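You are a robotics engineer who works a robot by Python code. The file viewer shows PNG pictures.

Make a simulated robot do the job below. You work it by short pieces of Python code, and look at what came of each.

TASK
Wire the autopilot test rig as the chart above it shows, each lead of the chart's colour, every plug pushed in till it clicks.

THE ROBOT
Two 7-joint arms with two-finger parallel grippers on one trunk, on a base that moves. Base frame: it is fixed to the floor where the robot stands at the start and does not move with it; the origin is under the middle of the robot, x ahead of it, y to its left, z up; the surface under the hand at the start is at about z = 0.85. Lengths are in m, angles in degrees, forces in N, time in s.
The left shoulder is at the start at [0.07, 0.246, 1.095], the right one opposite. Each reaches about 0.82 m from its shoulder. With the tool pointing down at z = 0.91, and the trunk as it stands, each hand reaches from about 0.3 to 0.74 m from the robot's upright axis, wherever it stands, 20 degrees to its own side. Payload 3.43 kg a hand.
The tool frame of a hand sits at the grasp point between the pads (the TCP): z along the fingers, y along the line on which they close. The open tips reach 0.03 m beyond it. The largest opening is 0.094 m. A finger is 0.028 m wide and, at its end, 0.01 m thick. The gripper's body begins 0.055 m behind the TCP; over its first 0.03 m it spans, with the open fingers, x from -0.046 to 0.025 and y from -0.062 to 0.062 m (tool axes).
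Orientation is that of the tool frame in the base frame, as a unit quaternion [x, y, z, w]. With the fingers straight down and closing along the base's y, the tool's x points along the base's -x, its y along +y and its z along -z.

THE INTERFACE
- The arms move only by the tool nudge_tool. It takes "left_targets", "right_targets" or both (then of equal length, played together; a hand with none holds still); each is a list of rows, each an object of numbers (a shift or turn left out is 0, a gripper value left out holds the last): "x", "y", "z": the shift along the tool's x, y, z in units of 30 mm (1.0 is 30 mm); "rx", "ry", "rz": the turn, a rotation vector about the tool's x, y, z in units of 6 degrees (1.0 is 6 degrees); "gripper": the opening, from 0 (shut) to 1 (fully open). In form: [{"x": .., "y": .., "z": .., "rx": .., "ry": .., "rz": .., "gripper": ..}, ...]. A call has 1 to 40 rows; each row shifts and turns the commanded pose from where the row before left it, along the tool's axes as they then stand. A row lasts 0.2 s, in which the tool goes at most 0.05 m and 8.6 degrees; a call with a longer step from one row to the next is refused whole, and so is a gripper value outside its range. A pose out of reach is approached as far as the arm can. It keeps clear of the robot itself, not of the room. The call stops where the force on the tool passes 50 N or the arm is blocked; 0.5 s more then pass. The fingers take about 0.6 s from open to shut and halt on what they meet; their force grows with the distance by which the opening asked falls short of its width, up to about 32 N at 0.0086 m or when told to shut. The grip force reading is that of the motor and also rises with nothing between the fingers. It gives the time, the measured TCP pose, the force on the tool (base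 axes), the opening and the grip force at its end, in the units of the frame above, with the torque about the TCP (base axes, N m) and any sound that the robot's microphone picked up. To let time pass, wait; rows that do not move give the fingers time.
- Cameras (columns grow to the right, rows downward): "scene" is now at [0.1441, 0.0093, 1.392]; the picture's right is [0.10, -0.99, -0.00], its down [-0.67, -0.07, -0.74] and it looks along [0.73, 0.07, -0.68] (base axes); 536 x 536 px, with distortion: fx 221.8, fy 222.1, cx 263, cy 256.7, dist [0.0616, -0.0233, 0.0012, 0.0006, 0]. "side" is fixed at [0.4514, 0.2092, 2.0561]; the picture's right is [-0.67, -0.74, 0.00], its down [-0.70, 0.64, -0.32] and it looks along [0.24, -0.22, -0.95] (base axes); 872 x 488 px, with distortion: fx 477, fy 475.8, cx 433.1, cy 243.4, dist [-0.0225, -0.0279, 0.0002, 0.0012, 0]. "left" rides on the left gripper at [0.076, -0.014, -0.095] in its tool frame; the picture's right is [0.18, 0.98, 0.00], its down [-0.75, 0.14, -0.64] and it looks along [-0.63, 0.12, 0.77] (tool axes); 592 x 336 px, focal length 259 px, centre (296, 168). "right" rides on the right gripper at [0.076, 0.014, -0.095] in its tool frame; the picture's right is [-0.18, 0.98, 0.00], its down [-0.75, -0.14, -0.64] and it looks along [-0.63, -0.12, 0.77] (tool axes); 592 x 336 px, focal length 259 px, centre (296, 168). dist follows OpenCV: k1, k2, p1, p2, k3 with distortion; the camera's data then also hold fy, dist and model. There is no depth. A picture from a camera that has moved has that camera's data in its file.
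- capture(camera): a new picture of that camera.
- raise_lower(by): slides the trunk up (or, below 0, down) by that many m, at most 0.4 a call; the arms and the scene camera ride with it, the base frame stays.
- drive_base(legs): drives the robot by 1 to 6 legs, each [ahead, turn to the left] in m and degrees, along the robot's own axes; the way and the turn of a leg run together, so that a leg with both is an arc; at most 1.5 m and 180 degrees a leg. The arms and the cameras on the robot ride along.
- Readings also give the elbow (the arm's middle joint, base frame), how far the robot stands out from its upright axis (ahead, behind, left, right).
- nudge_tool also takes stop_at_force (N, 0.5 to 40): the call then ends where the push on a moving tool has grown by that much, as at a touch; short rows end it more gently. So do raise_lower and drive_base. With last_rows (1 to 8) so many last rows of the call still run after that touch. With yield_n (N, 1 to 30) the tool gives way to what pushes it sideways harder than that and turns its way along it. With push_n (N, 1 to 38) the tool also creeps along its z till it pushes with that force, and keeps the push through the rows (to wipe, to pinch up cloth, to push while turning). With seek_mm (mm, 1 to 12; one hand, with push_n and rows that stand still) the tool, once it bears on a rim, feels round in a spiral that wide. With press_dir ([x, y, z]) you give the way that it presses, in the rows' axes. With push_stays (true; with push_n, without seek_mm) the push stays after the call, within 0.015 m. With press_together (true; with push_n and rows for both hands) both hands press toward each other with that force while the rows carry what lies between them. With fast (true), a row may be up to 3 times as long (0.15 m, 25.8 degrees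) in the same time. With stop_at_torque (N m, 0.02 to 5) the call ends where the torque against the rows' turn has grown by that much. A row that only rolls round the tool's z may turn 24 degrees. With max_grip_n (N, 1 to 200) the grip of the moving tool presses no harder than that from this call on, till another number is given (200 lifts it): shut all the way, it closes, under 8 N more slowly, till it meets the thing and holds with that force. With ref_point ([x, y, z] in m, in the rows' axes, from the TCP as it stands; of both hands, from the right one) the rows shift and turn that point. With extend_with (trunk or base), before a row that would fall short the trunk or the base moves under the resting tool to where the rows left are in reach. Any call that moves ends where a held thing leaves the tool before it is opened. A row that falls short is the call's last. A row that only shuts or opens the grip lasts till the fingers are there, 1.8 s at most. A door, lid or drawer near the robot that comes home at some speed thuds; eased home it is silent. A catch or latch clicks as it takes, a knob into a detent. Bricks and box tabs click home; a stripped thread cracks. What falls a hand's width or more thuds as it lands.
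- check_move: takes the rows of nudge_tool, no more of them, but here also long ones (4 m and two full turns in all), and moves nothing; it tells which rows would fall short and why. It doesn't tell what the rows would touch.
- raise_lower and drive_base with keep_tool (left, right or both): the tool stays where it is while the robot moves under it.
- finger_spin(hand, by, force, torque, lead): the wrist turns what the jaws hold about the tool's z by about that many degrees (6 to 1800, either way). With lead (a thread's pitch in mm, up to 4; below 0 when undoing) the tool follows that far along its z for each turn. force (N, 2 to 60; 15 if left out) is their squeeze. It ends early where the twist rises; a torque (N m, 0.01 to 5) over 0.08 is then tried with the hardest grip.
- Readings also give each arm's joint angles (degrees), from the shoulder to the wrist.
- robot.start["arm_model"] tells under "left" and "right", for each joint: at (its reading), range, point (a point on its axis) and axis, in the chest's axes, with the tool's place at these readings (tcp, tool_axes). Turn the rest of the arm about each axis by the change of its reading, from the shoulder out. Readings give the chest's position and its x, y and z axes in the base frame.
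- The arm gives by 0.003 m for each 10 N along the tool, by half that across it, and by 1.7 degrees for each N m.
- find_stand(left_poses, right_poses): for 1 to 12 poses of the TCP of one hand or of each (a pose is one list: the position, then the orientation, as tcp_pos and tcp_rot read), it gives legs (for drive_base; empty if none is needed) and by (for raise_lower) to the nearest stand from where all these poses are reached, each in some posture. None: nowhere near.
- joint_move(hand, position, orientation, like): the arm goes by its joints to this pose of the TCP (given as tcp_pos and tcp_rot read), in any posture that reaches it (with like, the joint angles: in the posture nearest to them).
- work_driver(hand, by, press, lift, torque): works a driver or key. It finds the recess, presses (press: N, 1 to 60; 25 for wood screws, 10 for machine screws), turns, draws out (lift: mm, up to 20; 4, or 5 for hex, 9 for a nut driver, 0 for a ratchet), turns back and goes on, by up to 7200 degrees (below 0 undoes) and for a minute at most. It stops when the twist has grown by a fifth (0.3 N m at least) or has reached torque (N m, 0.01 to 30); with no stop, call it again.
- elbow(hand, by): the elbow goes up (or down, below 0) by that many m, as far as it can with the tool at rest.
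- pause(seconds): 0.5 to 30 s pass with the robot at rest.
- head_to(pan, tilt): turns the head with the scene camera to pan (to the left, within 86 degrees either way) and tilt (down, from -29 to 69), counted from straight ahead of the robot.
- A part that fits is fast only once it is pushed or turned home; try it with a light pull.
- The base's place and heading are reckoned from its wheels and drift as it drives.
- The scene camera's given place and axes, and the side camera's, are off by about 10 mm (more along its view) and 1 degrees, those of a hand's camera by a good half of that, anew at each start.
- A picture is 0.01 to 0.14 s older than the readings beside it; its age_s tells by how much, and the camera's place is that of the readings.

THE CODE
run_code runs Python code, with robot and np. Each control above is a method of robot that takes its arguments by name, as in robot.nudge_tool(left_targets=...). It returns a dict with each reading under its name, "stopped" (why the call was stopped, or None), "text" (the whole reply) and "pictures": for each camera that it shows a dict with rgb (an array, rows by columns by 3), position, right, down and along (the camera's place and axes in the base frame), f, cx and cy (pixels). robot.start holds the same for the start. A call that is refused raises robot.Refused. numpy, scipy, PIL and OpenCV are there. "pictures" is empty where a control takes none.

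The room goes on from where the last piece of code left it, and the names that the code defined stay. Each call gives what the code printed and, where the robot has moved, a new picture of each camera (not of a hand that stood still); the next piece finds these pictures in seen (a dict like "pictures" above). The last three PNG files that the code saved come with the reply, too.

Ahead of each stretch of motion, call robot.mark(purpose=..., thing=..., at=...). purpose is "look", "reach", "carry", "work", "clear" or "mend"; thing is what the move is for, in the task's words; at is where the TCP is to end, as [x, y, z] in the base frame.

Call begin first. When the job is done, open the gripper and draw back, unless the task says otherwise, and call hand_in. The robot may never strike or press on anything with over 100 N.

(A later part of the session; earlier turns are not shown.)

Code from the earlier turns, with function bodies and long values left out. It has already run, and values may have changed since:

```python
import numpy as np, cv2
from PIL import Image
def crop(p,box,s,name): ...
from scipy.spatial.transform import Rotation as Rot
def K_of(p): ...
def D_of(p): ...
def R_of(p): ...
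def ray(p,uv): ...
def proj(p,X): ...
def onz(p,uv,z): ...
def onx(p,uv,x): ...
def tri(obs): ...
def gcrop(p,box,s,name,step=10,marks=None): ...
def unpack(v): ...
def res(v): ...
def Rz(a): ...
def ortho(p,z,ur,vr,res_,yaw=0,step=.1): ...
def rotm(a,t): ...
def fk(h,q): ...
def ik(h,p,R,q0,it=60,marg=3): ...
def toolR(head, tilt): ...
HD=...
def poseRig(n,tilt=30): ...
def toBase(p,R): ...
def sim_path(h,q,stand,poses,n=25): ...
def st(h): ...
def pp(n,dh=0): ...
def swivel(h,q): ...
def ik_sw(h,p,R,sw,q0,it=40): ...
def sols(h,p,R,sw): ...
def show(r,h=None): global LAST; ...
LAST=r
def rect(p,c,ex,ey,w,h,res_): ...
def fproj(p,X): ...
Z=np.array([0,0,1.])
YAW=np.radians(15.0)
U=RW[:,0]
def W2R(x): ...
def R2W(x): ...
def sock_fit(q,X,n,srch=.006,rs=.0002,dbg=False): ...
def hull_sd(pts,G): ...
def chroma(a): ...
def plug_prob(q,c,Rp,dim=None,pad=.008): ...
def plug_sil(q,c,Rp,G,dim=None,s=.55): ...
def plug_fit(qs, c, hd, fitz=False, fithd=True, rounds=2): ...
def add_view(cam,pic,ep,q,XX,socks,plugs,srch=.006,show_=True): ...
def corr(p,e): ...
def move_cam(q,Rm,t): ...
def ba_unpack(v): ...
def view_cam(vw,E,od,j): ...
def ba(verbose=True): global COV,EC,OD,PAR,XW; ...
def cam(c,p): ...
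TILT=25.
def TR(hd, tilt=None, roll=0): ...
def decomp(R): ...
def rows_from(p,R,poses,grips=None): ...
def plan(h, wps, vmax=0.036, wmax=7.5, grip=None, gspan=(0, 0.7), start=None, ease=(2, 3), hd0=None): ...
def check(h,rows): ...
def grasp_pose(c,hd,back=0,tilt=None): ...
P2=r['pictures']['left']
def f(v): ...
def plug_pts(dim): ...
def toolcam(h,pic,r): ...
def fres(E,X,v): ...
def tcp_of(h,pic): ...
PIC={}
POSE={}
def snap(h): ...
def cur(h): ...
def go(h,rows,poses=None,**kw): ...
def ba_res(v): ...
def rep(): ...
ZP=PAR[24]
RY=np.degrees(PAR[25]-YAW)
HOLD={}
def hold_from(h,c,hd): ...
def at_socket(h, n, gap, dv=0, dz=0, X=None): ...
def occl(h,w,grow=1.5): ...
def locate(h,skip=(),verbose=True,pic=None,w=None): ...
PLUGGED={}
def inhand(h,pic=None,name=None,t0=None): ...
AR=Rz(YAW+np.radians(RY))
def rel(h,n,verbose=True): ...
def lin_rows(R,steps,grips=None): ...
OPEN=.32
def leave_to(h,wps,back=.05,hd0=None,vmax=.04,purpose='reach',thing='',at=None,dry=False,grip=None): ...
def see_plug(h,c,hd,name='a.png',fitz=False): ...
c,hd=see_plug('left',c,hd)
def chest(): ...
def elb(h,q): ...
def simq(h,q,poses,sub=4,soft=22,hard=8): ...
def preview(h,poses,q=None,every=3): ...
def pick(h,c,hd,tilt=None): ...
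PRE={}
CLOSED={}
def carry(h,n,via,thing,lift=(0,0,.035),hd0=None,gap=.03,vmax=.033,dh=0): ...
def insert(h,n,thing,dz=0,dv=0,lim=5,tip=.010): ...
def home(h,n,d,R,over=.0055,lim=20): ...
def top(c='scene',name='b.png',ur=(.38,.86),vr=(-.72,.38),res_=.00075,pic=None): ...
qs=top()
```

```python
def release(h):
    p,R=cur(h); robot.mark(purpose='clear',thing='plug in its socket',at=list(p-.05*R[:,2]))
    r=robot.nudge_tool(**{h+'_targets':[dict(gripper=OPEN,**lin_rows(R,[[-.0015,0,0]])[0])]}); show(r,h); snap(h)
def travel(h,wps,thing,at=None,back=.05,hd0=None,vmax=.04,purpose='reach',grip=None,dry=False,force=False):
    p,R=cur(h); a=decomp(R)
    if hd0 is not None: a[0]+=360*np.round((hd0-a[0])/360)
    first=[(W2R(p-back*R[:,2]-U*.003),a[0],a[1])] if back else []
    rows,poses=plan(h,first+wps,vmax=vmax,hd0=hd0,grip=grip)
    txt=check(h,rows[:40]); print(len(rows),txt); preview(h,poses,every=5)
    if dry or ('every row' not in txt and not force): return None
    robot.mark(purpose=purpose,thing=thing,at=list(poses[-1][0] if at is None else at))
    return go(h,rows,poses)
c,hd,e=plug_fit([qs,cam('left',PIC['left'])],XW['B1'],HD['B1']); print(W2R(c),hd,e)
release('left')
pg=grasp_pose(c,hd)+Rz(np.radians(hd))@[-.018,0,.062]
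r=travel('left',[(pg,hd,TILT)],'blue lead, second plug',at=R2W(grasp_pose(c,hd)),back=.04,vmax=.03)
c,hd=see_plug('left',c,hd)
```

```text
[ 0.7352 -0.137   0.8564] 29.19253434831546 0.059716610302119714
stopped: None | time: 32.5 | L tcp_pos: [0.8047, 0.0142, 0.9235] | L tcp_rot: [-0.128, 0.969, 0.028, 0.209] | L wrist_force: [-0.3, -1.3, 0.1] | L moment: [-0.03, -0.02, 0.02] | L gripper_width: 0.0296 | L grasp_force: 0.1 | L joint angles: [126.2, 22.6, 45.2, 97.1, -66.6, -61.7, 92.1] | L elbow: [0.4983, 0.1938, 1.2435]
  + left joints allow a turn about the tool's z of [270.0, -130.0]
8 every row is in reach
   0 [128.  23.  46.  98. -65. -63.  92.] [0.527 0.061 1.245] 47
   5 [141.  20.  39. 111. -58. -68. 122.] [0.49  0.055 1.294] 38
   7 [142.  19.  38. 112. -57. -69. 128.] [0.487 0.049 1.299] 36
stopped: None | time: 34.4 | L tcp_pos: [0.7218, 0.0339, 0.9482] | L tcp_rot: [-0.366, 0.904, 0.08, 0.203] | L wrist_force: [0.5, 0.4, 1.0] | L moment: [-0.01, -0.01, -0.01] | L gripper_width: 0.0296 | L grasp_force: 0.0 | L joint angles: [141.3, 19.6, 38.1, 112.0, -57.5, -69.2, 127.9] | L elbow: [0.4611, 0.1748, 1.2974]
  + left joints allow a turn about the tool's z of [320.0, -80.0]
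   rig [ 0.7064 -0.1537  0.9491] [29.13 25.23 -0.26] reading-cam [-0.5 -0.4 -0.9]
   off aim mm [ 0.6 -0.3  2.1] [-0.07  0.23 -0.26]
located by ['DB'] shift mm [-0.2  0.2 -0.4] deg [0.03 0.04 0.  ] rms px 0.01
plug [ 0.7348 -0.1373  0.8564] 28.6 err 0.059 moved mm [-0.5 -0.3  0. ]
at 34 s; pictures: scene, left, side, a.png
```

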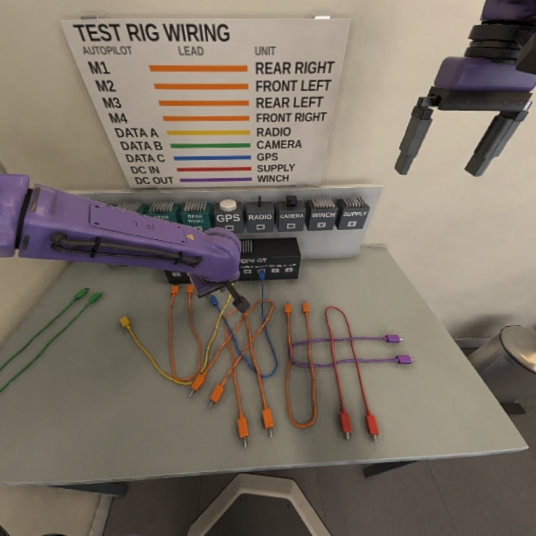

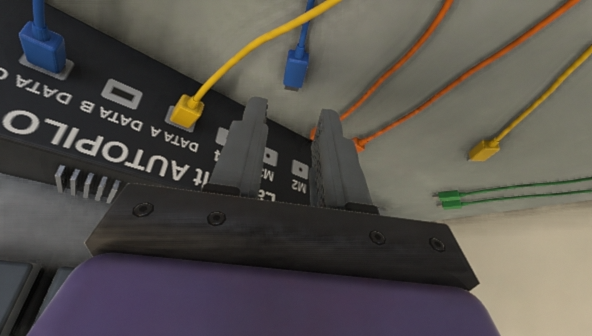

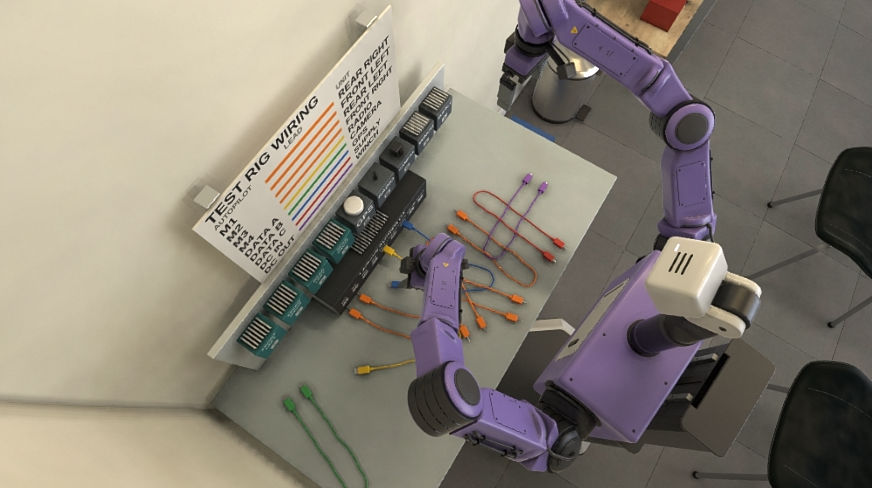

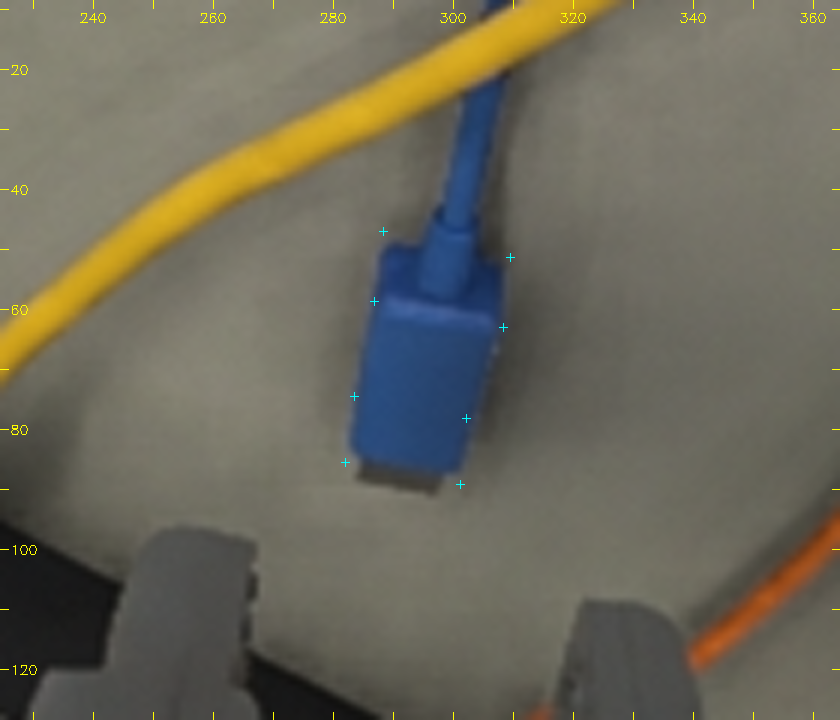

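```python
FOFF=np.array([-.0017,0,.0014])
if pick('left',c,hd): carry('left','GPS',[(np.array([.735,-.18,1.01]),8,TILT)],'blue lead plug to GPS',lift=(-.002,-.002,.04))
```

```text
stopped: None | time: 36.0 | L tcp_pos: [0.7359, 0.0454, 0.8836] | L tcp_rot: [-0.364, 0.906, 0.081, 0.202] | L wrist_force: [1.0, -1.0, 0.4] | L moment: [-0.02, -0.04, 0.0] | L gripper_width: 0.0296 | L grasp_force: 0.1 | L joint angles: [133.0, 17.3, 34.2, 109.5, -67.6, -62.0, 130.2] | L elbow: [0.49, 0.1661, 1.2684]
  + left joints allow a turn about the tool's z of [310.0, -70.0]
   rig [ 0.7217 -0.1445  0.8834] [28.51 25.04 -0.08] reading-cam [ 0.9 -2.2  0.2]
   off aim mm [-0.4 -0.3 -1.6] [-0.1   0.04 -0.08]
located by ['DB'] shift mm [-0.1 -0.4 -0.1] deg [ 0.01  0.01 -0.03] rms px 0.01
fingertips in plug frame mm [-2.8 -0.2 -0.3] turn -0.0 err 0.11 force [1.0, -1.0, 0.4]
stopped: None | time: 36.7 | L tcp_pos: [0.7335, 0.0463, 0.8831] | L tcp_rot: [-0.364, 0.906, 0.081, 0.202] | L wrist_force: [0.0, -0.6, 0.9] | L moment: [0.02, 0.02, 0.01] | L gripper_width: 0.0149 | L grasp_force: 31.7 | L joint angles: [133.0, 17.4, 34.1, 109.5, -67.7, -61.9, 130.1] | L elbow: [0.4903, 0.169, 1.2684]
  + left_mean force [-0.25, -0.21, 0.03]
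  + right_mean force [-0.23, -0.14, 0.14]
  + left joints allow a turn about the tool's z of [310.0, -70.0]
   rig [ 0.7222 -0.1435  0.8837] [28.59 25.22 -0.04] reading-cam [-1.8 -1.6 -0.6]
located by ['DB'] shift mm [-0.2 -0.7 -0.6] deg [ 0.04  0.03 -0.05] rms px 0.02
inhand (array([-0.0015,  0.    ,  0.0303]), array([-0.96,  0.  , -0.  ]), array([0.42, 0.43]))
HOLD {'t': array([-0.0015,  0.    ,  0.0303]), 'tilt': np.float64(25.12108809346791)} plug frame [ 14.2252   0.     -26.7911]
9 every row is in reach
   0 [135.  18.  35. 110. -66. -63. 129.] [0.511 0.041 1.275] 36
   5 [140.  26.  48. 103. -53. -73.  97.] [0.488 0.079 1.29 ] 46
   8 [136.  25.  52.  91. -50. -77.  84.] [0.501 0.07  1.279] 50
stopped: None | time: 39.0 | L tcp_pos: [0.81, 0.0156, 1.0558] | L tcp_rot: [-0.124, 0.969, 0.025, 0.213] | L wrist_force: [-0.3, 0.4, 0.1] | L moment: [0.0, -0.02, -0.01] | L gripper_width: 0.0148 | L grasp_force: 31.6 | L joint angles: [135.4, 24.9, 52.4, 90.7, -49.4, -77.0, 84.2] | L elbow: [0.4647, 0.1925, 1.2779]
  + left joints allow a turn about the tool's z of [270.0, -140.0]
   rig [ 0.7858 -0.1934  1.0567] [-0.55 24.78 -0.29] reading-cam [ 0.6 -1.2 -0.9]
   off aim mm [-0.1 -0.3 -0.8] [-0.17 -0.34 -0.29]
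inhand (array([-0.0024,  0.    ,  0.0307]), array([ 0.97,  0.  , -0.  ]), array([-0.19, -0.19]))
located by ['FR', 'RL', 'RR', 'RAD', 'CAM', 'M1', 'M2', 'M3', 'M4'] shift mm [ 0.7 -1.3  0.3] deg [-0.08 -0.01  0.02] rms px 0.03
shoulder rel socket mm [-29.61  -1.79  -0.63] angles [-0.15 -0.33 -0.37]
at 39 s; pictures: scene, left, side, a.png
```

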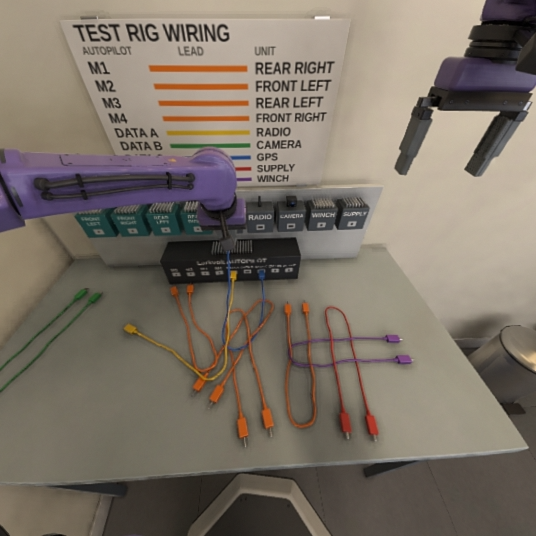

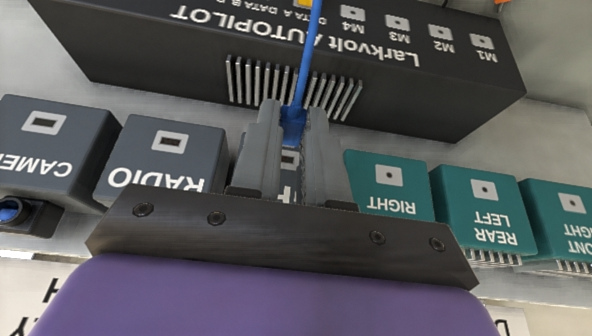

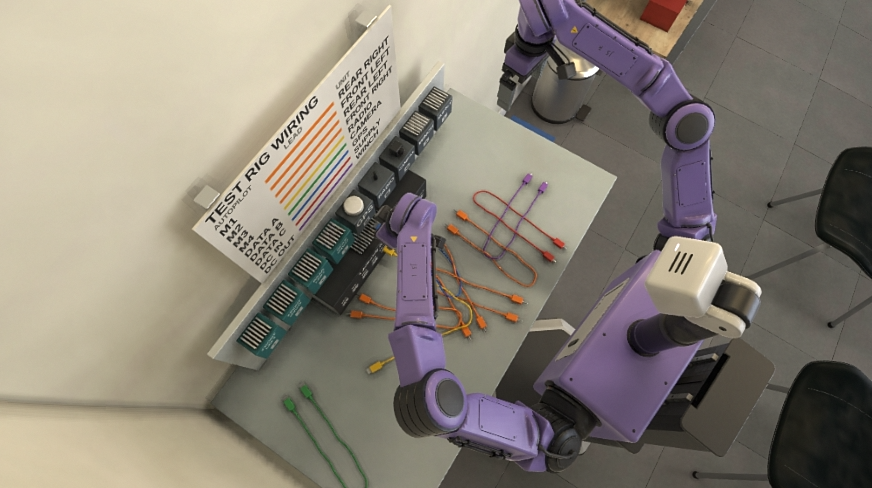

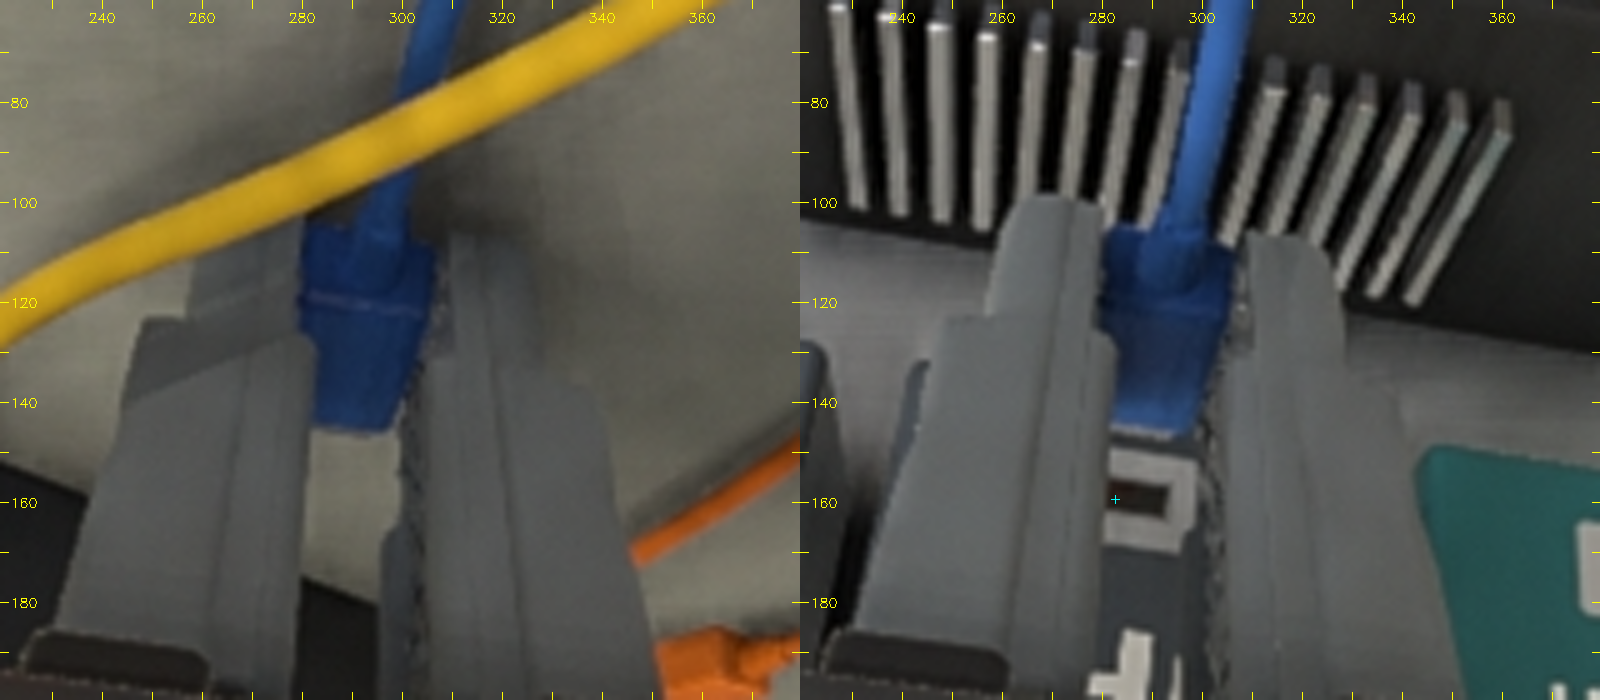

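```python
def settle_hold(h):
    o=inhand(h)
    if not np.isnan(o[0]).any() and abs(o[1][0])<2: HOLD[h]['t']=(HOLD[h]['t']+o[0])/2
settle_hold('left')
ok=insert('left','GPS','blue lead plug into GPS')
```

```text
stopped: stopped in row 8 (left hand): the force on the tool changed by as much as was asked; the commanded pose now lies on the row's line, as far along as the tool got | time: 41.3 | L tcp_pos: [0.8313, 0.0246, 1.0565] | L tcp_rot: [-0.122, 0.968, 0.03, 0.218] | L wrist_force: [-0.6, 0.5, -0.7] | L moment: [0.02, 0.03, -0.02] | L gripper_width: 0.0148 | L grasp_force: 32.0 | L joint angles: [133.3, 22.9, 52.1, 85.3, -49.0, -77.0, 80.9] | L elbow: [0.4776, 0.1884, 1.2716]
  + left joints allow a turn about the tool's z of [270.0, -140.0]
  + stopped in row 8 (left hand) the force on the tool changed by as much as was asked; the commanded pose now lies on the row's line, as far along as the tool got
   rig [ 0.8083 -0.1934  1.0581] [-0.53 25.14  0.28] reading-cam [ 1.1  2.  -1.6]
located by ['RL', 'RR', 'RAD', 'M1'] shift mm [ 0.9  0.5 -0.5] deg [-0.08 -0.1  -0.04] rms px 0.02
shoulder rel socket mm [-6.28  0.47  0.05] angles [-0.18  0.12  0.2 ]
inhand (array([-0.0027,  0.    ,  0.0308]), array([0.79, 0.  , 0.  ]), array([-0.07, -0.07]))
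stopped: None | time: 43.4 | L tcp_pos: [0.8383, 0.025, 1.057] | L tcp_rot: [-0.125, 0.969, 0.03, 0.212] | L wrist_force: [-9.9, -3.2, -2.9] | L moment: [-0.09, 0.38, -0.01] | L gripper_width: 0.0148 | L grasp_force: 32.1 | L joint angles: [132.2, 22.0, 52.2, 82.4, -47.6, -77.7, 79.4] | L elbow: [0.4794, 0.186, 1.2666]
  + left joints allow a turn about the tool's z of [270.0, -140.0]
  + heard snap
   rig [ 0.8152 -0.1926  1.0571] [-0.28 24.5   0.18] reading-cam [ 1.  -0.2 -0.1]
located by ['RL', 'RR', 'RAD'] shift mm [ 0.1 -0.3  0.9] deg [-0.08 -0.02 -0.09] rms px 0.04
shoulder rel socket mm [-0.39  0.39  0.25] angles [ 0.02 -0.61  0.1 ]
inhand (array([-0.0026,  0.    ,  0.0308]), array([0.74, 0.  , 0.  ]), array([-0.11, -0.11]))
CLICKED
at 43 s; pictures: scene, left, side, a.png
```

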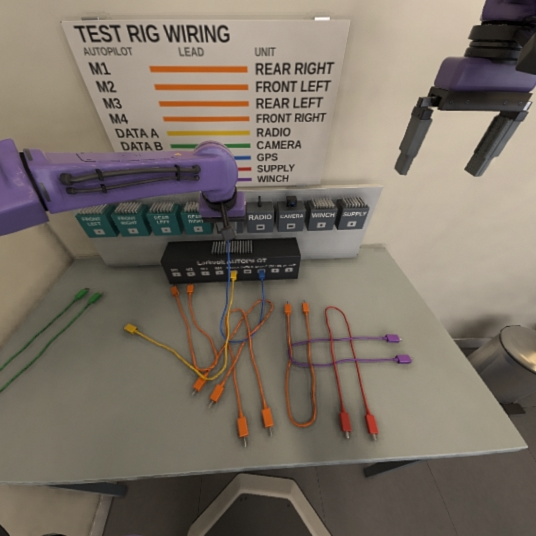

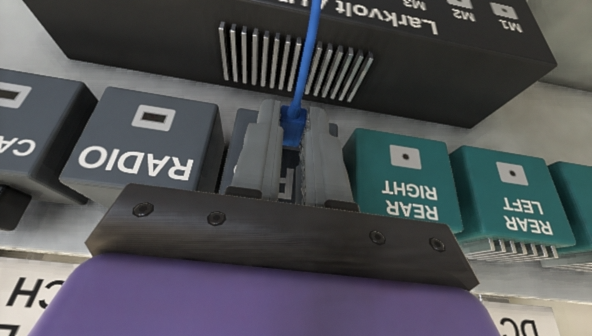

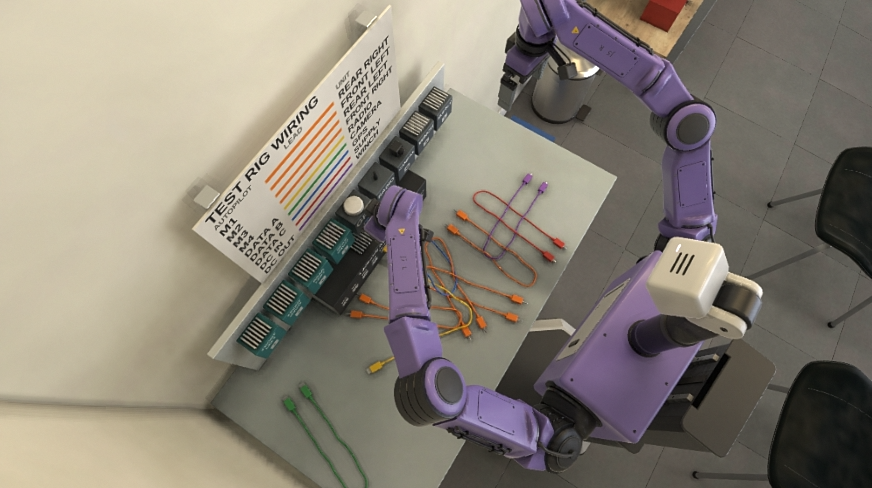

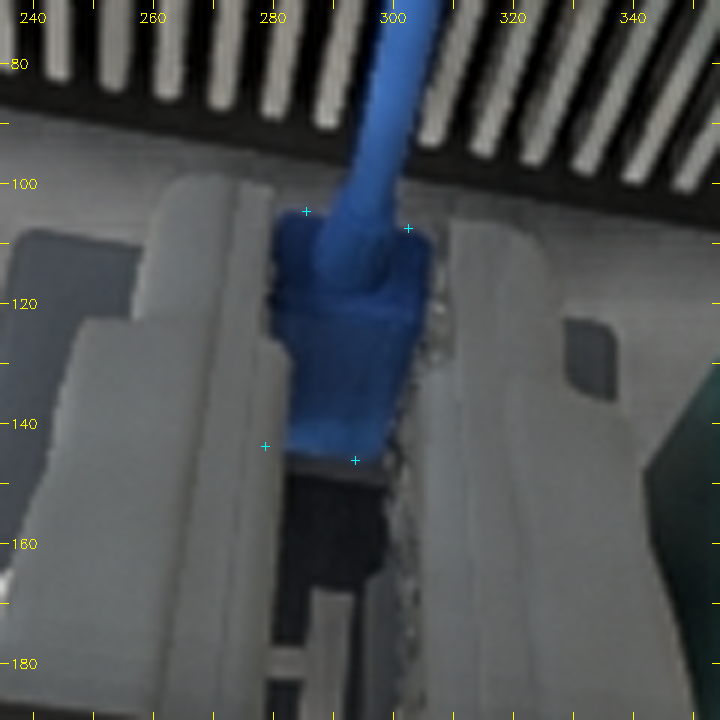

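```python
qs=top(); qd=top('side','c.png')
def find_plug(u,v,hd,qs_=None,name=None):
    Q=qs_ or [qs,qd]
    c,h_,e=plug_fit(Q,R2W([u,v,ZP]),hd,rounds=4); print('plug',W2R(c),round(h_,1),round(e,3))
    if name:
        a=Rz(YAW+np.radians(h_)); Image.fromarray(np.hstack([rect(q,c,-a[:,1],-a[:,0],.1,.12,.0002) for q in Q])).save(name)
    return c,h_
c,hd=find_plug(.668,.072,60,name='a.png')
```

```text
plug [0.6626 0.0634 0.8564] 60.2 0.091
at 43 s; pictures: b.png, c.png, a.png
```

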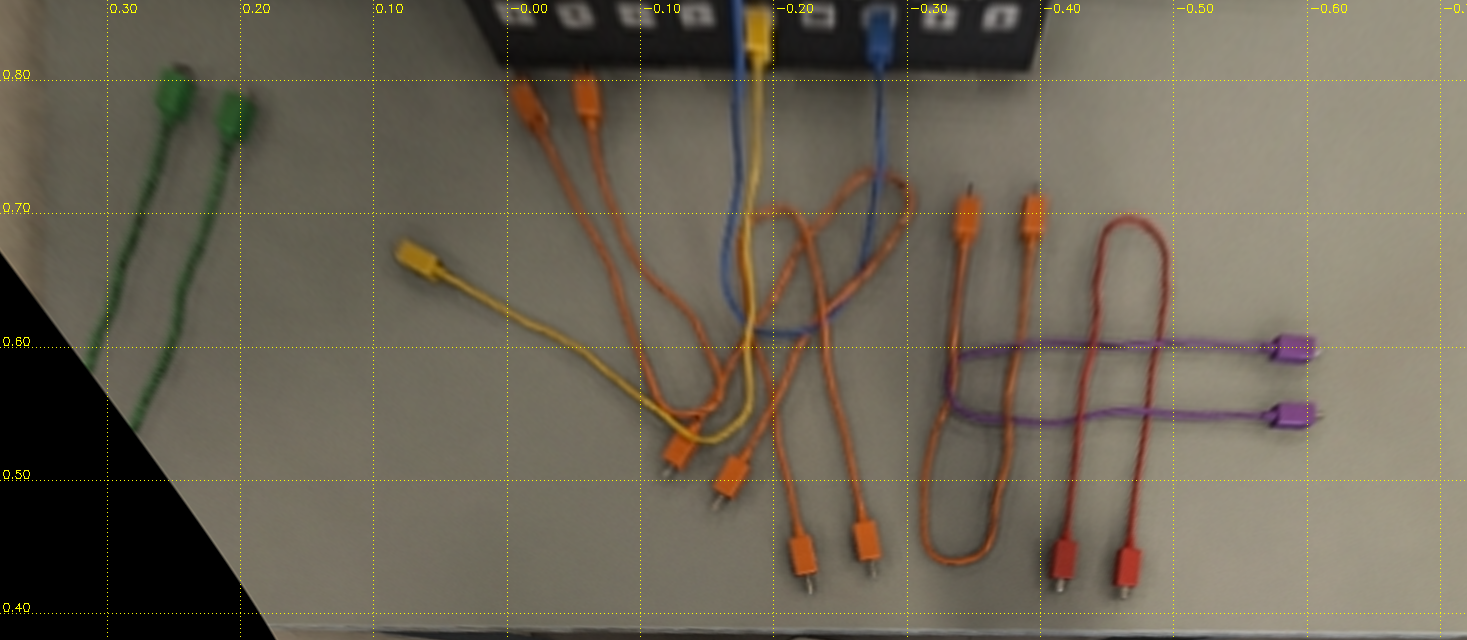

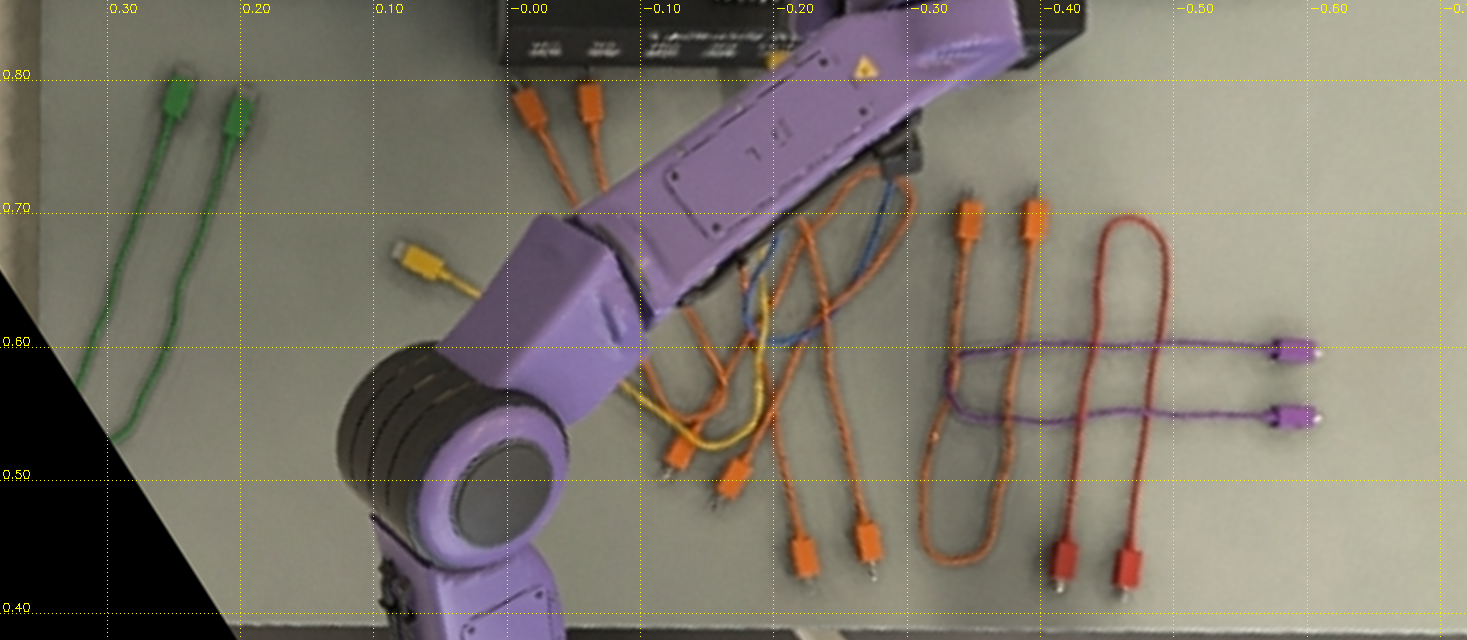

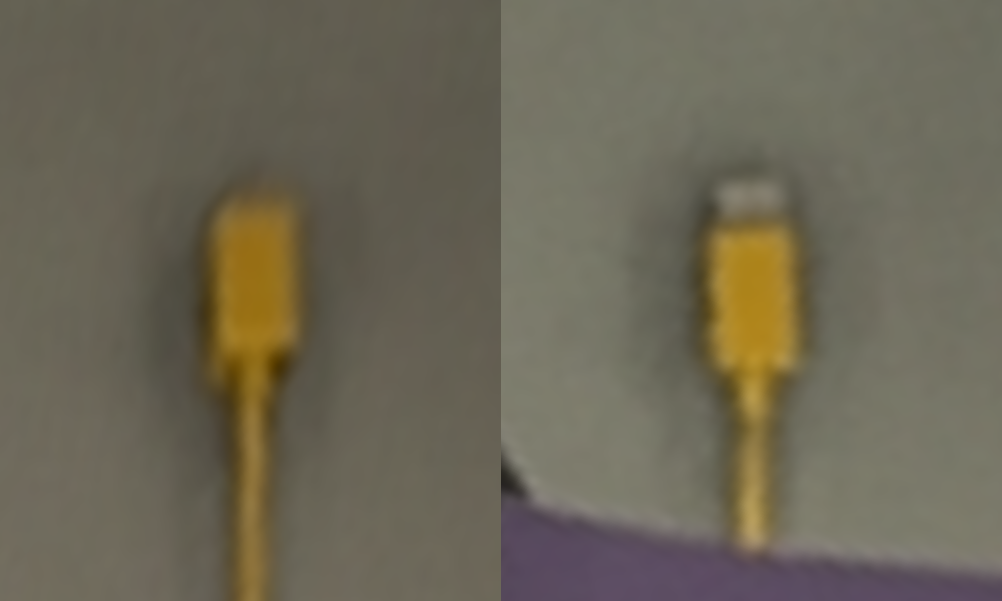

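```python
release('left')
pg=grasp_pose(c,hd,.06)
r=travel('left',[(np.array([.72,-.06,1.08]),22,TILT),(pg,hd,TILT)],'yellow lead, second plug',at=R2W(grasp_pose(c,hd)),back=.045)
if r: c,hd=see_plug('left',c,hd)
```

```text
stopped: None | time: 44.3 | L tcp_pos: [0.8402, 0.0261, 1.0573] | L tcp_rot: [-0.125, 0.968, 0.029, 0.216] | L wrist_force: [0.2, -0.1, -0.4] | L moment: [-0.03, -0.02, 0.01] | L gripper_width: 0.0296 | L grasp_force: 0.0 | L joint angles: [132.4, 22.1, 51.9, 82.7, -48.4, -77.0, 79.6] | L elbow: [0.483, 0.1881, 1.2706]
  + left joints allow a turn about the tool's z of [270.0, -140.0]
13 every row is in reach
   0 [134.  23.  52.  83. -47. -79.  80.] [0.509 0.057 1.274] 50
   5 [155.  41.  40. 110. -47. -87. 104.] [0.429 0.155 1.296] 52
   10 [158.  53.  25. 129. -59. -94. 147.] [0.413 0.207 1.256] 57
   12 [155.  52.  22. 130. -62. -91. 154.] [0.421 0.203 1.254] 55
stopped: None | time: 47.4 | L tcp_pos: [0.6111, 0.1915, 0.9387] | L tcp_rot: [-0.595, 0.774, 0.132, 0.173] | L wrist_force: [0.4, -0.2, 0.7] | L moment: [-0.01, -0.01, 0.02] | L gripper_width: 0.0296 | L grasp_force: 0.1 | L joint angles: [154.3, 52.5, 23.1, 130.7, -62.3, -92.6, 154.9] | L elbow: [0.3528, 0.3053, 1.2505]
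  + left joints allow a turn about the tool's z of [340.0, -80.0]
   rig [0.6406 0.027  0.9392] [60.17 25.12 -0.06] reading-cam [-0.8 -0.2 -0.5]
   off aim mm [-2.2 -1.9 -0.1] [-0.05  0.12 -0.06]
no sockets seen
plug [0.6635 0.062  0.8564] 60.9 err 0.061 moved mm [ 0.9 -1.5  0. ]
at 47 s; pictures: scene, left, side, a.png
```

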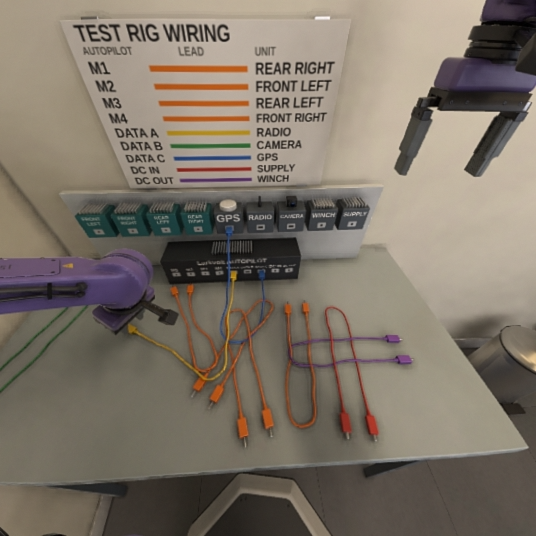

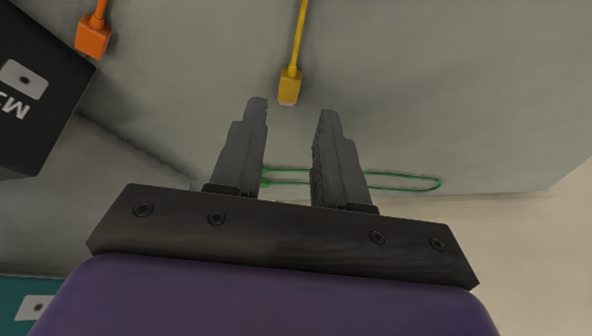

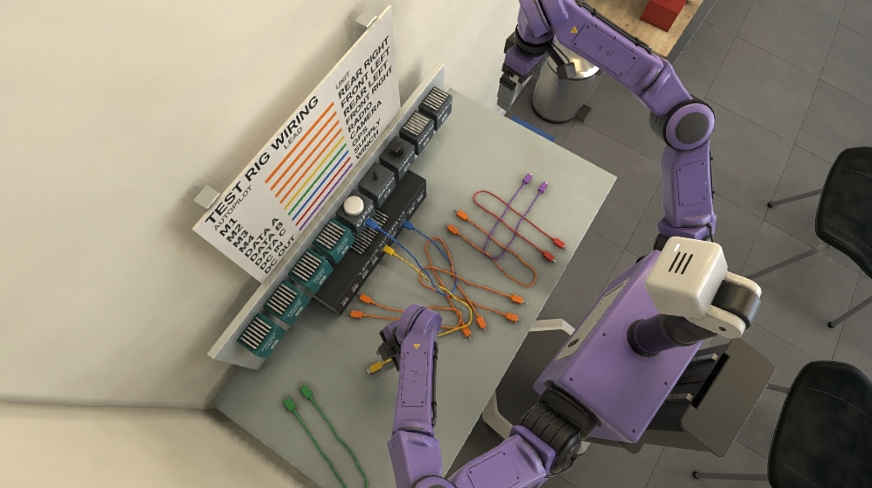

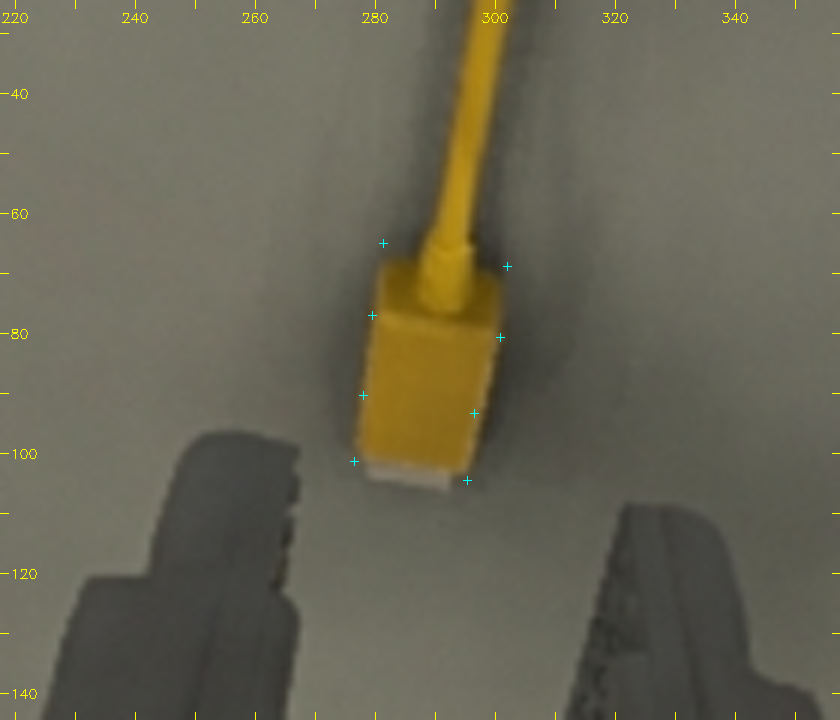

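```python
if pick('left',c,hd): carry('left','RAD',[(np.array([.69,-.04,1.04]),35,TILT),(np.array([.745,-.19,1.10]),10,TILT)],'yellow lead plug to RADIO',lift=(0,0,.04))
```

```text
stopped: None | time: 49.1 | L tcp_pos: [0.6227, 0.2209, 0.8865] | L tcp_rot: [-0.598, 0.771, 0.133, 0.172] | L wrist_force: [-0.5, -0.7, -0.4] | L moment: [-0.03, -0.01, -0.02] | L gripper_width: 0.0296 | L grasp_force: 0.1 | L joint angles: [145.8, 54.8, 20.5, 126.7, -73.6, -86.7, 153.1] | L elbow: [0.3711, 0.317, 1.226]
  + left joints allow a turn about the tool's z of [330.0, -20.0]
   rig [0.6576 0.0517 0.8854] [60.63 25.17  0.1 ] reading-cam [1.1 0.6 1.1]
   off aim mm [1.1 2.3 0.5] [-0.29  0.17  0.1 ]
no sockets seen
fingertips in plug frame mm [ 2.4 -1.   1.9] turn 0.0 err 0.09 force [-0.5, -0.7, -0.4]
NOT CLOSING
at 49 s; pictures: scene, left, side
```

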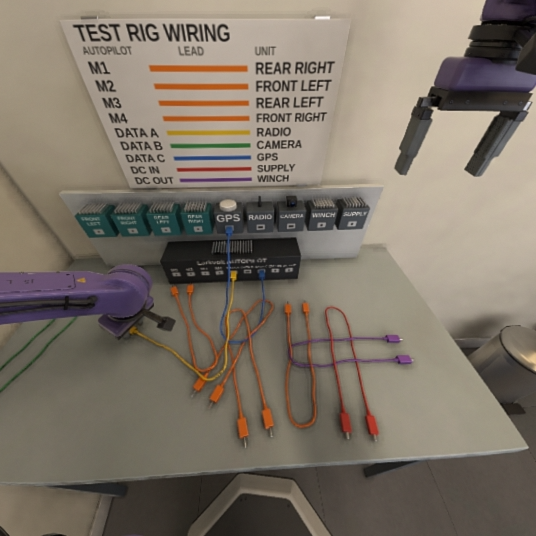

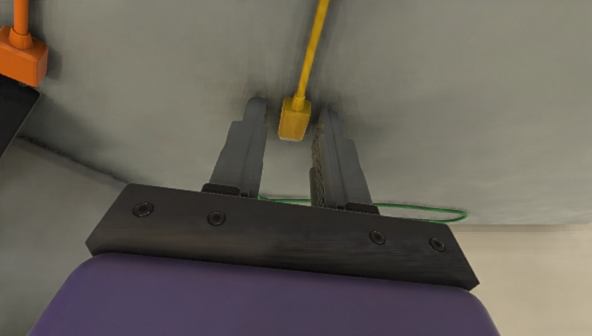

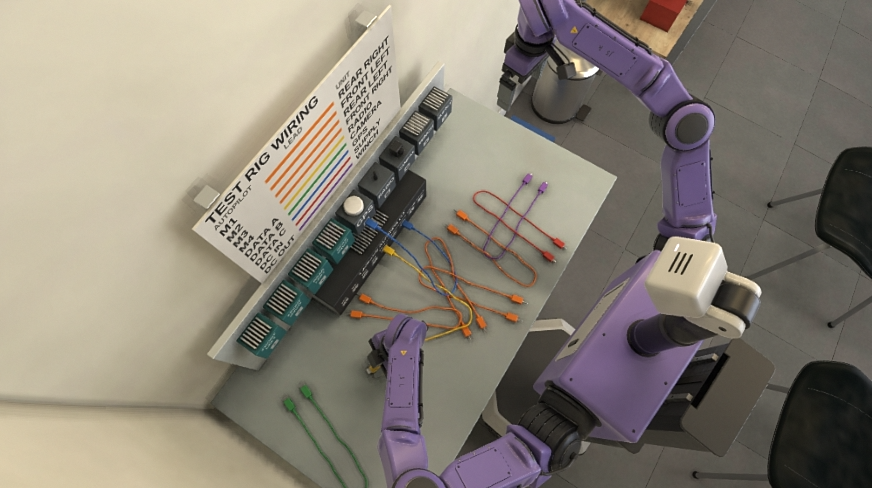

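```python
GOAL=np.array([-.0035,0,.0008])
def zbest(h,p,O):
    return p[2] if len(O)>=1 else (p[2]+LAST[h+'_tcp_pos'][2])/2
def close_on(h,c,hd):
    (p,R),q,O=locate(h); dz=zbest(h,p,O)-p[2]; p=p+Z*dz; q=move_cam(q,np.eye(3),Z*dz)
    c2,hd2,e=plug_fit([q],c,hd); A=Rz(YAW+np.radians(hd2)); off=(p+.03*R[:,2]-c2)@A
    turn=(decomp(R)[0]-hd2+180)%360-180
    print('fingertips in plug frame mm',(off*1000).round(1),'turn',round(turn,1),'err',round(e,2),'force',LAST[h+'_wrist_force'])
    PRE[h]=PIC[h]; rows=[]; dp=np.zeros(3)
    if e>.16 or abs(turn)>6 or np.abs(off-GOAL).max()>.009: print('NOT CLOSING'); POSE[h]=(p,R); return False
    if abs(off[1])>.0025 or not(-.0062<off[0]<-.0015) or not(-.001<off[2]<.0028):
        dp=A@(GOAL-off); rows=rows_from(p,R,[(p+dp,R)]); print('shift',W2R(dp)*1000)
    r=go(h,rows+[dict(gripper=0)])
    (p2,R2),q,O2=locate(h); p2=np.r_[p2[:2],zbest(h,p2,O2)]; POSE[h]=(p2,R2); CLOSED[h]=PIC[h]
    tl=(decomp(R)[1]+decomp(R2)[1])/2; pm=(p+dp+p2)/2 if not rows else (p+dp+2*p2)/3
    t=(np.r_[c2[:2],ZP]-pm)@TR(decomp(R2)[0],tl); t[1]=0; HOLD[h]=dict(t=t,tilt=tl)
    o=inhand(h); print('inhand',o)
    if not np.isnan(o[0]).any(): HOLD[h]['t']=o[0]
    print('HOLD',HOLD[h],'plug frame',HOLD[h]['t']@toolR(0,tl).T*1000)
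    return .013<r[h+'_gripper_width']<.0175
def pick(h,c,hd,tilt=None):
    tilt=TILT if tilt is None else tilt
    a=decomp(cur(h)[1])[0]; hd=hd+360*np.round((a-hd)/360)
    rows,poses=plan(h,[(grasp_pose(c,hd,0,tilt),hd,tilt)],vmax=.02)
    r=go(h,rows,poses)
    if r['stopped']: return False
    return close_on(h,c,hd)
FOFF=np.array([-.0028,0,.0012])
if close_on('left',c,hd): carry('left','RAD',[(np.array([.69,-.04,1.04]),35,TILT),(np.array([.745,-.19,1.10]),10,TILT)],'yellow lead plug to RADIO',lift=(0,0,.04))
```

```text
no sockets seen
fingertips in plug frame mm [ 1.7 -1.1  2.4] turn 0.0 err 0.09 force [-0.5, -0.7, -0.4]
shift [-3.5229 -3.9871 -1.6373]
stopped: None | time: 49.7 | L tcp_pos: [0.6199, 0.2138, 0.8845] | L tcp_rot: [-0.602, 0.768, 0.135, 0.171] | L wrist_force: [0.0, 0.7, 1.1] | L moment: [-0.01, 0.0, 0.01] | L gripper_width: 0.0149 | L grasp_force: 31.7 | L joint angles: [145.7, 54.0, 20.6, 127.4, -73.3, -86.5, 154.7] | L elbow: [0.3738, 0.3147, 1.2258]
  + left joints allow a turn about the tool's z of [330.0, -20.0]
   rig [0.6536 0.0462 0.8847] [61.09 25.21 -0.01] reading-cam [ 0.5 -0.1 -0.2]
no sockets seen
inhand (array([-0.002,  0.   ,  0.032]), array([-1.85,  0.  , -0.  ]), array([-0.25, -0.23]))
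HOLD {'t': array([-0.002,  0.   ,  0.032]), 'tilt': np.float64(25.190652174875098)} plug frame [ 15.3874   0.     -28.1313]
17 every row is in reach
   0 [148.  54.  20. 128. -71. -88. 154.] [0.435 0.209 1.231] 56
   5 [154.  50.  37. 122. -53. -96. 133.] [0.423 0.193 1.263] 58
   10 [143.  33.  56. 102. -46. -93. 109.] [0.472 0.111 1.289] 54
   15 [127.  15.  63.  81. -50. -86.  93.] [0.527 0.015 1.259] 54
   16 [126.  14.  63.  80. -51. -85.  92.] [0.529 0.01  1.255] 54
stopped: None | time: 53.7 | L tcp_pos: [0.8299, -0.065, 1.0591] | L tcp_rot: [-0.125, 0.968, 0.025, 0.215] | L wrist_force: [0.0, 0.1, 0.5] | L moment: [-0.01, -0.01, -0.04] | L gripper_width: 0.0149 | L grasp_force: 31.8 | L joint angles: [127.1, 13.8, 62.0, 79.5, -49.8, -84.1, 91.5] | L elbow: [0.5064, 0.1484, 1.2582]
  + left joints allow a turn about the tool's z of [280.0, -110.0]
   rig [ 0.7841 -0.2772  1.0586] [-0.42 25.01 -0.39] reading-cam [ 0.7 -0.4  0.5]
   off aim mm [-0.1  0.1 -0.3] [-0.03 -0.18 -0.39]
inhand (array([-0.0017,  0.    ,  0.0319]), array([-0.23,  0.  , -0.  ]), array([-0.06, -0.05]))
located by ['RL', 'RR', 'CAM', 'WIN', 'M1', 'M2', 'M4', 'DB'] shift mm [0.  0.3 0.2] deg [-0.05  0.05  0.06] rms px 0.04
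shoulder rel socket mm [-30.21   0.18  -0.11] angles [ 0.03 -0.24 -0.44]
at 54 s; pictures: scene, left, side, a.png
```

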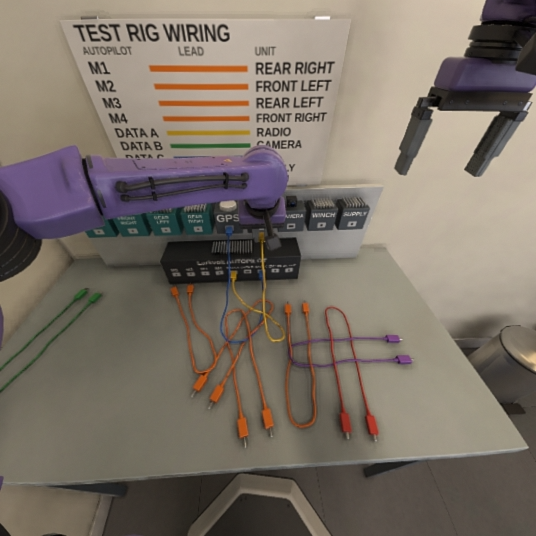

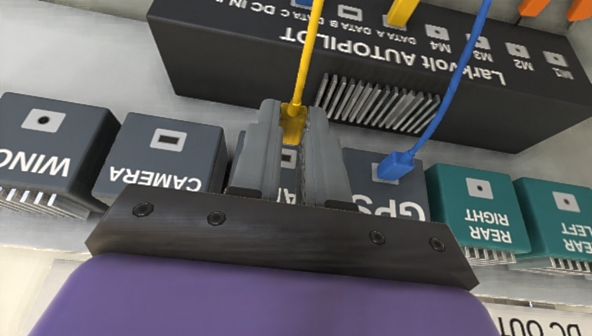

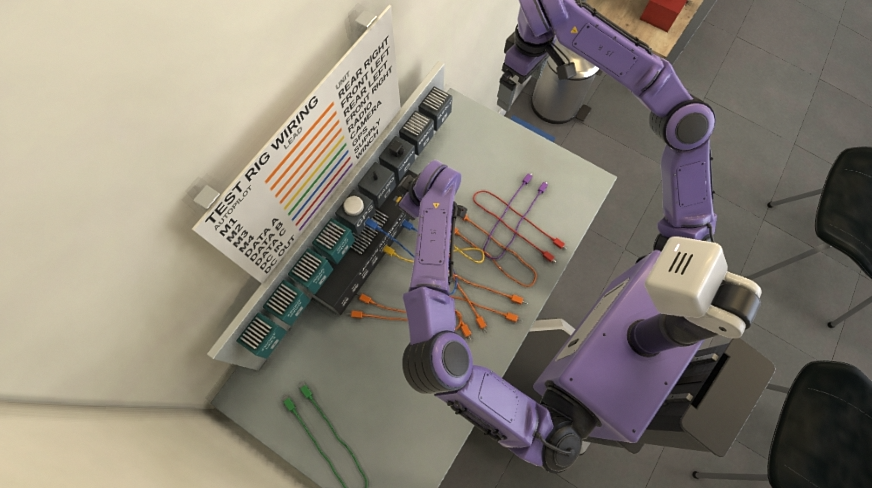

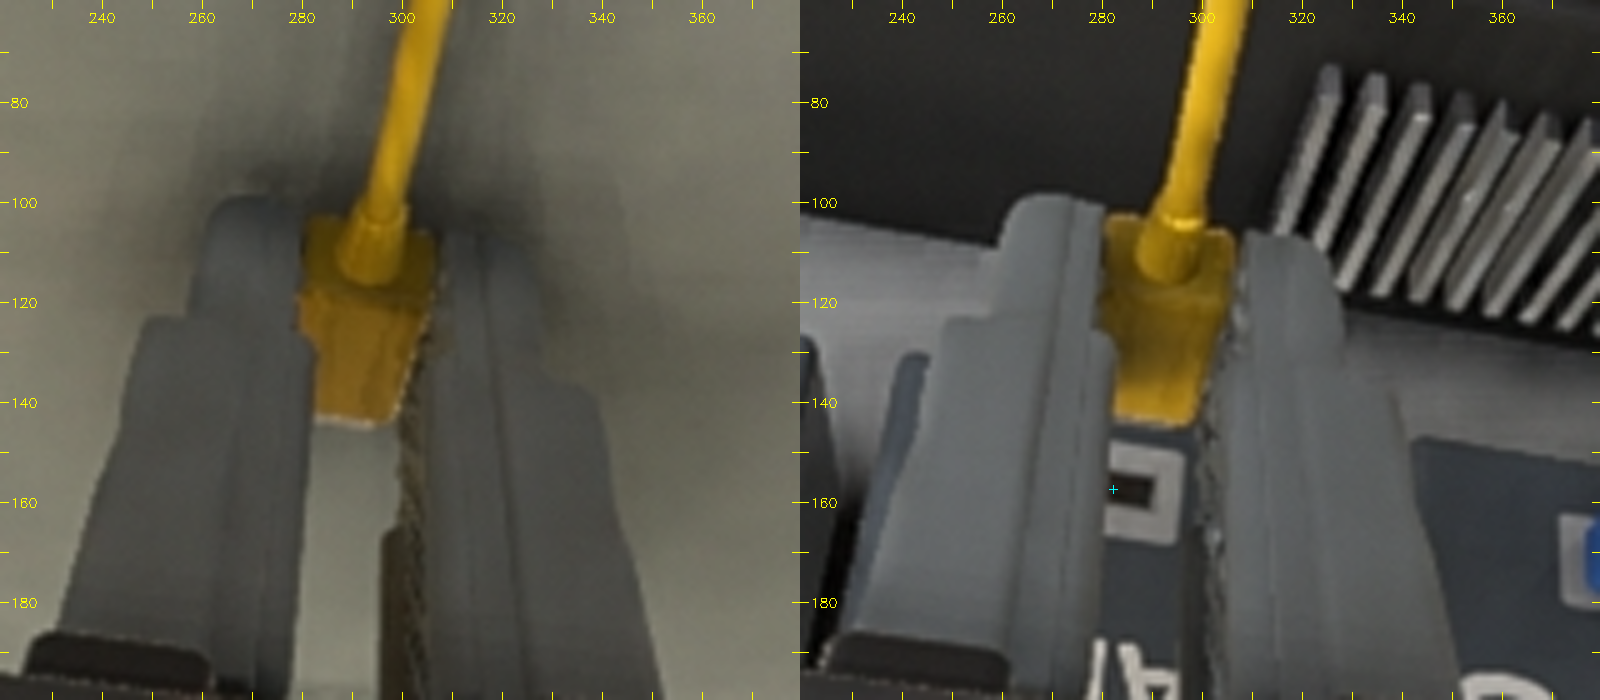

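```python
settle_hold('left')
ok=insert('left','RAD','yellow lead plug into RADIO',dz=-.0002)
qs=top(); qd=top('side','c.png')
```

```text
stopped: stopped in row 8 (left hand): the force on the tool changed by as much as was asked; the commanded pose now lies on the row's line, as far along as the tool got | time: 56.3 | L tcp_pos: [0.8512, -0.0596, 1.0591] | L tcp_rot: [-0.125, 0.967, 0.03, 0.22] | L wrist_force: [1.4, 0.9, 2.0] | L moment: [0.04, -0.18, 0.01] | L gripper_width: 0.0149 | L grasp_force: 32.0 | L joint angles: [124.4, 11.9, 62.5, 73.3, -50.7, -85.0, 88.5] | L elbow: [0.5165, 0.1366, 1.2483]
  + left joints allow a turn about the tool's z of [270.0, -110.0]
  + stopped in row 8 (left hand) the force on the tool changed by as much as was asked; the commanded pose now lies on the row's line, as far along as the tool got
   rig [ 0.8065 -0.2773  1.0581] [-0.33 25.61  0.25] reading-cam [ 0.3 -0.6  1. ]
located by ['RR', 'CAM', 'M2'] shift mm [ 0.8 -0.3  1. ] deg [-0.17 -0.04  0.02] rms px 0.03
shoulder rel socket mm [-6.84 -0.19  0.37] angles [0.08 0.46 0.08]
inhand (array([-0.0021,  0.    ,  0.0321]), array([0.33, 0.  , 0.  ]), array([-0.06, -0.06]))
NOT IN
at 56 s; pictures: scene, left, side, b.png, c.png
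```

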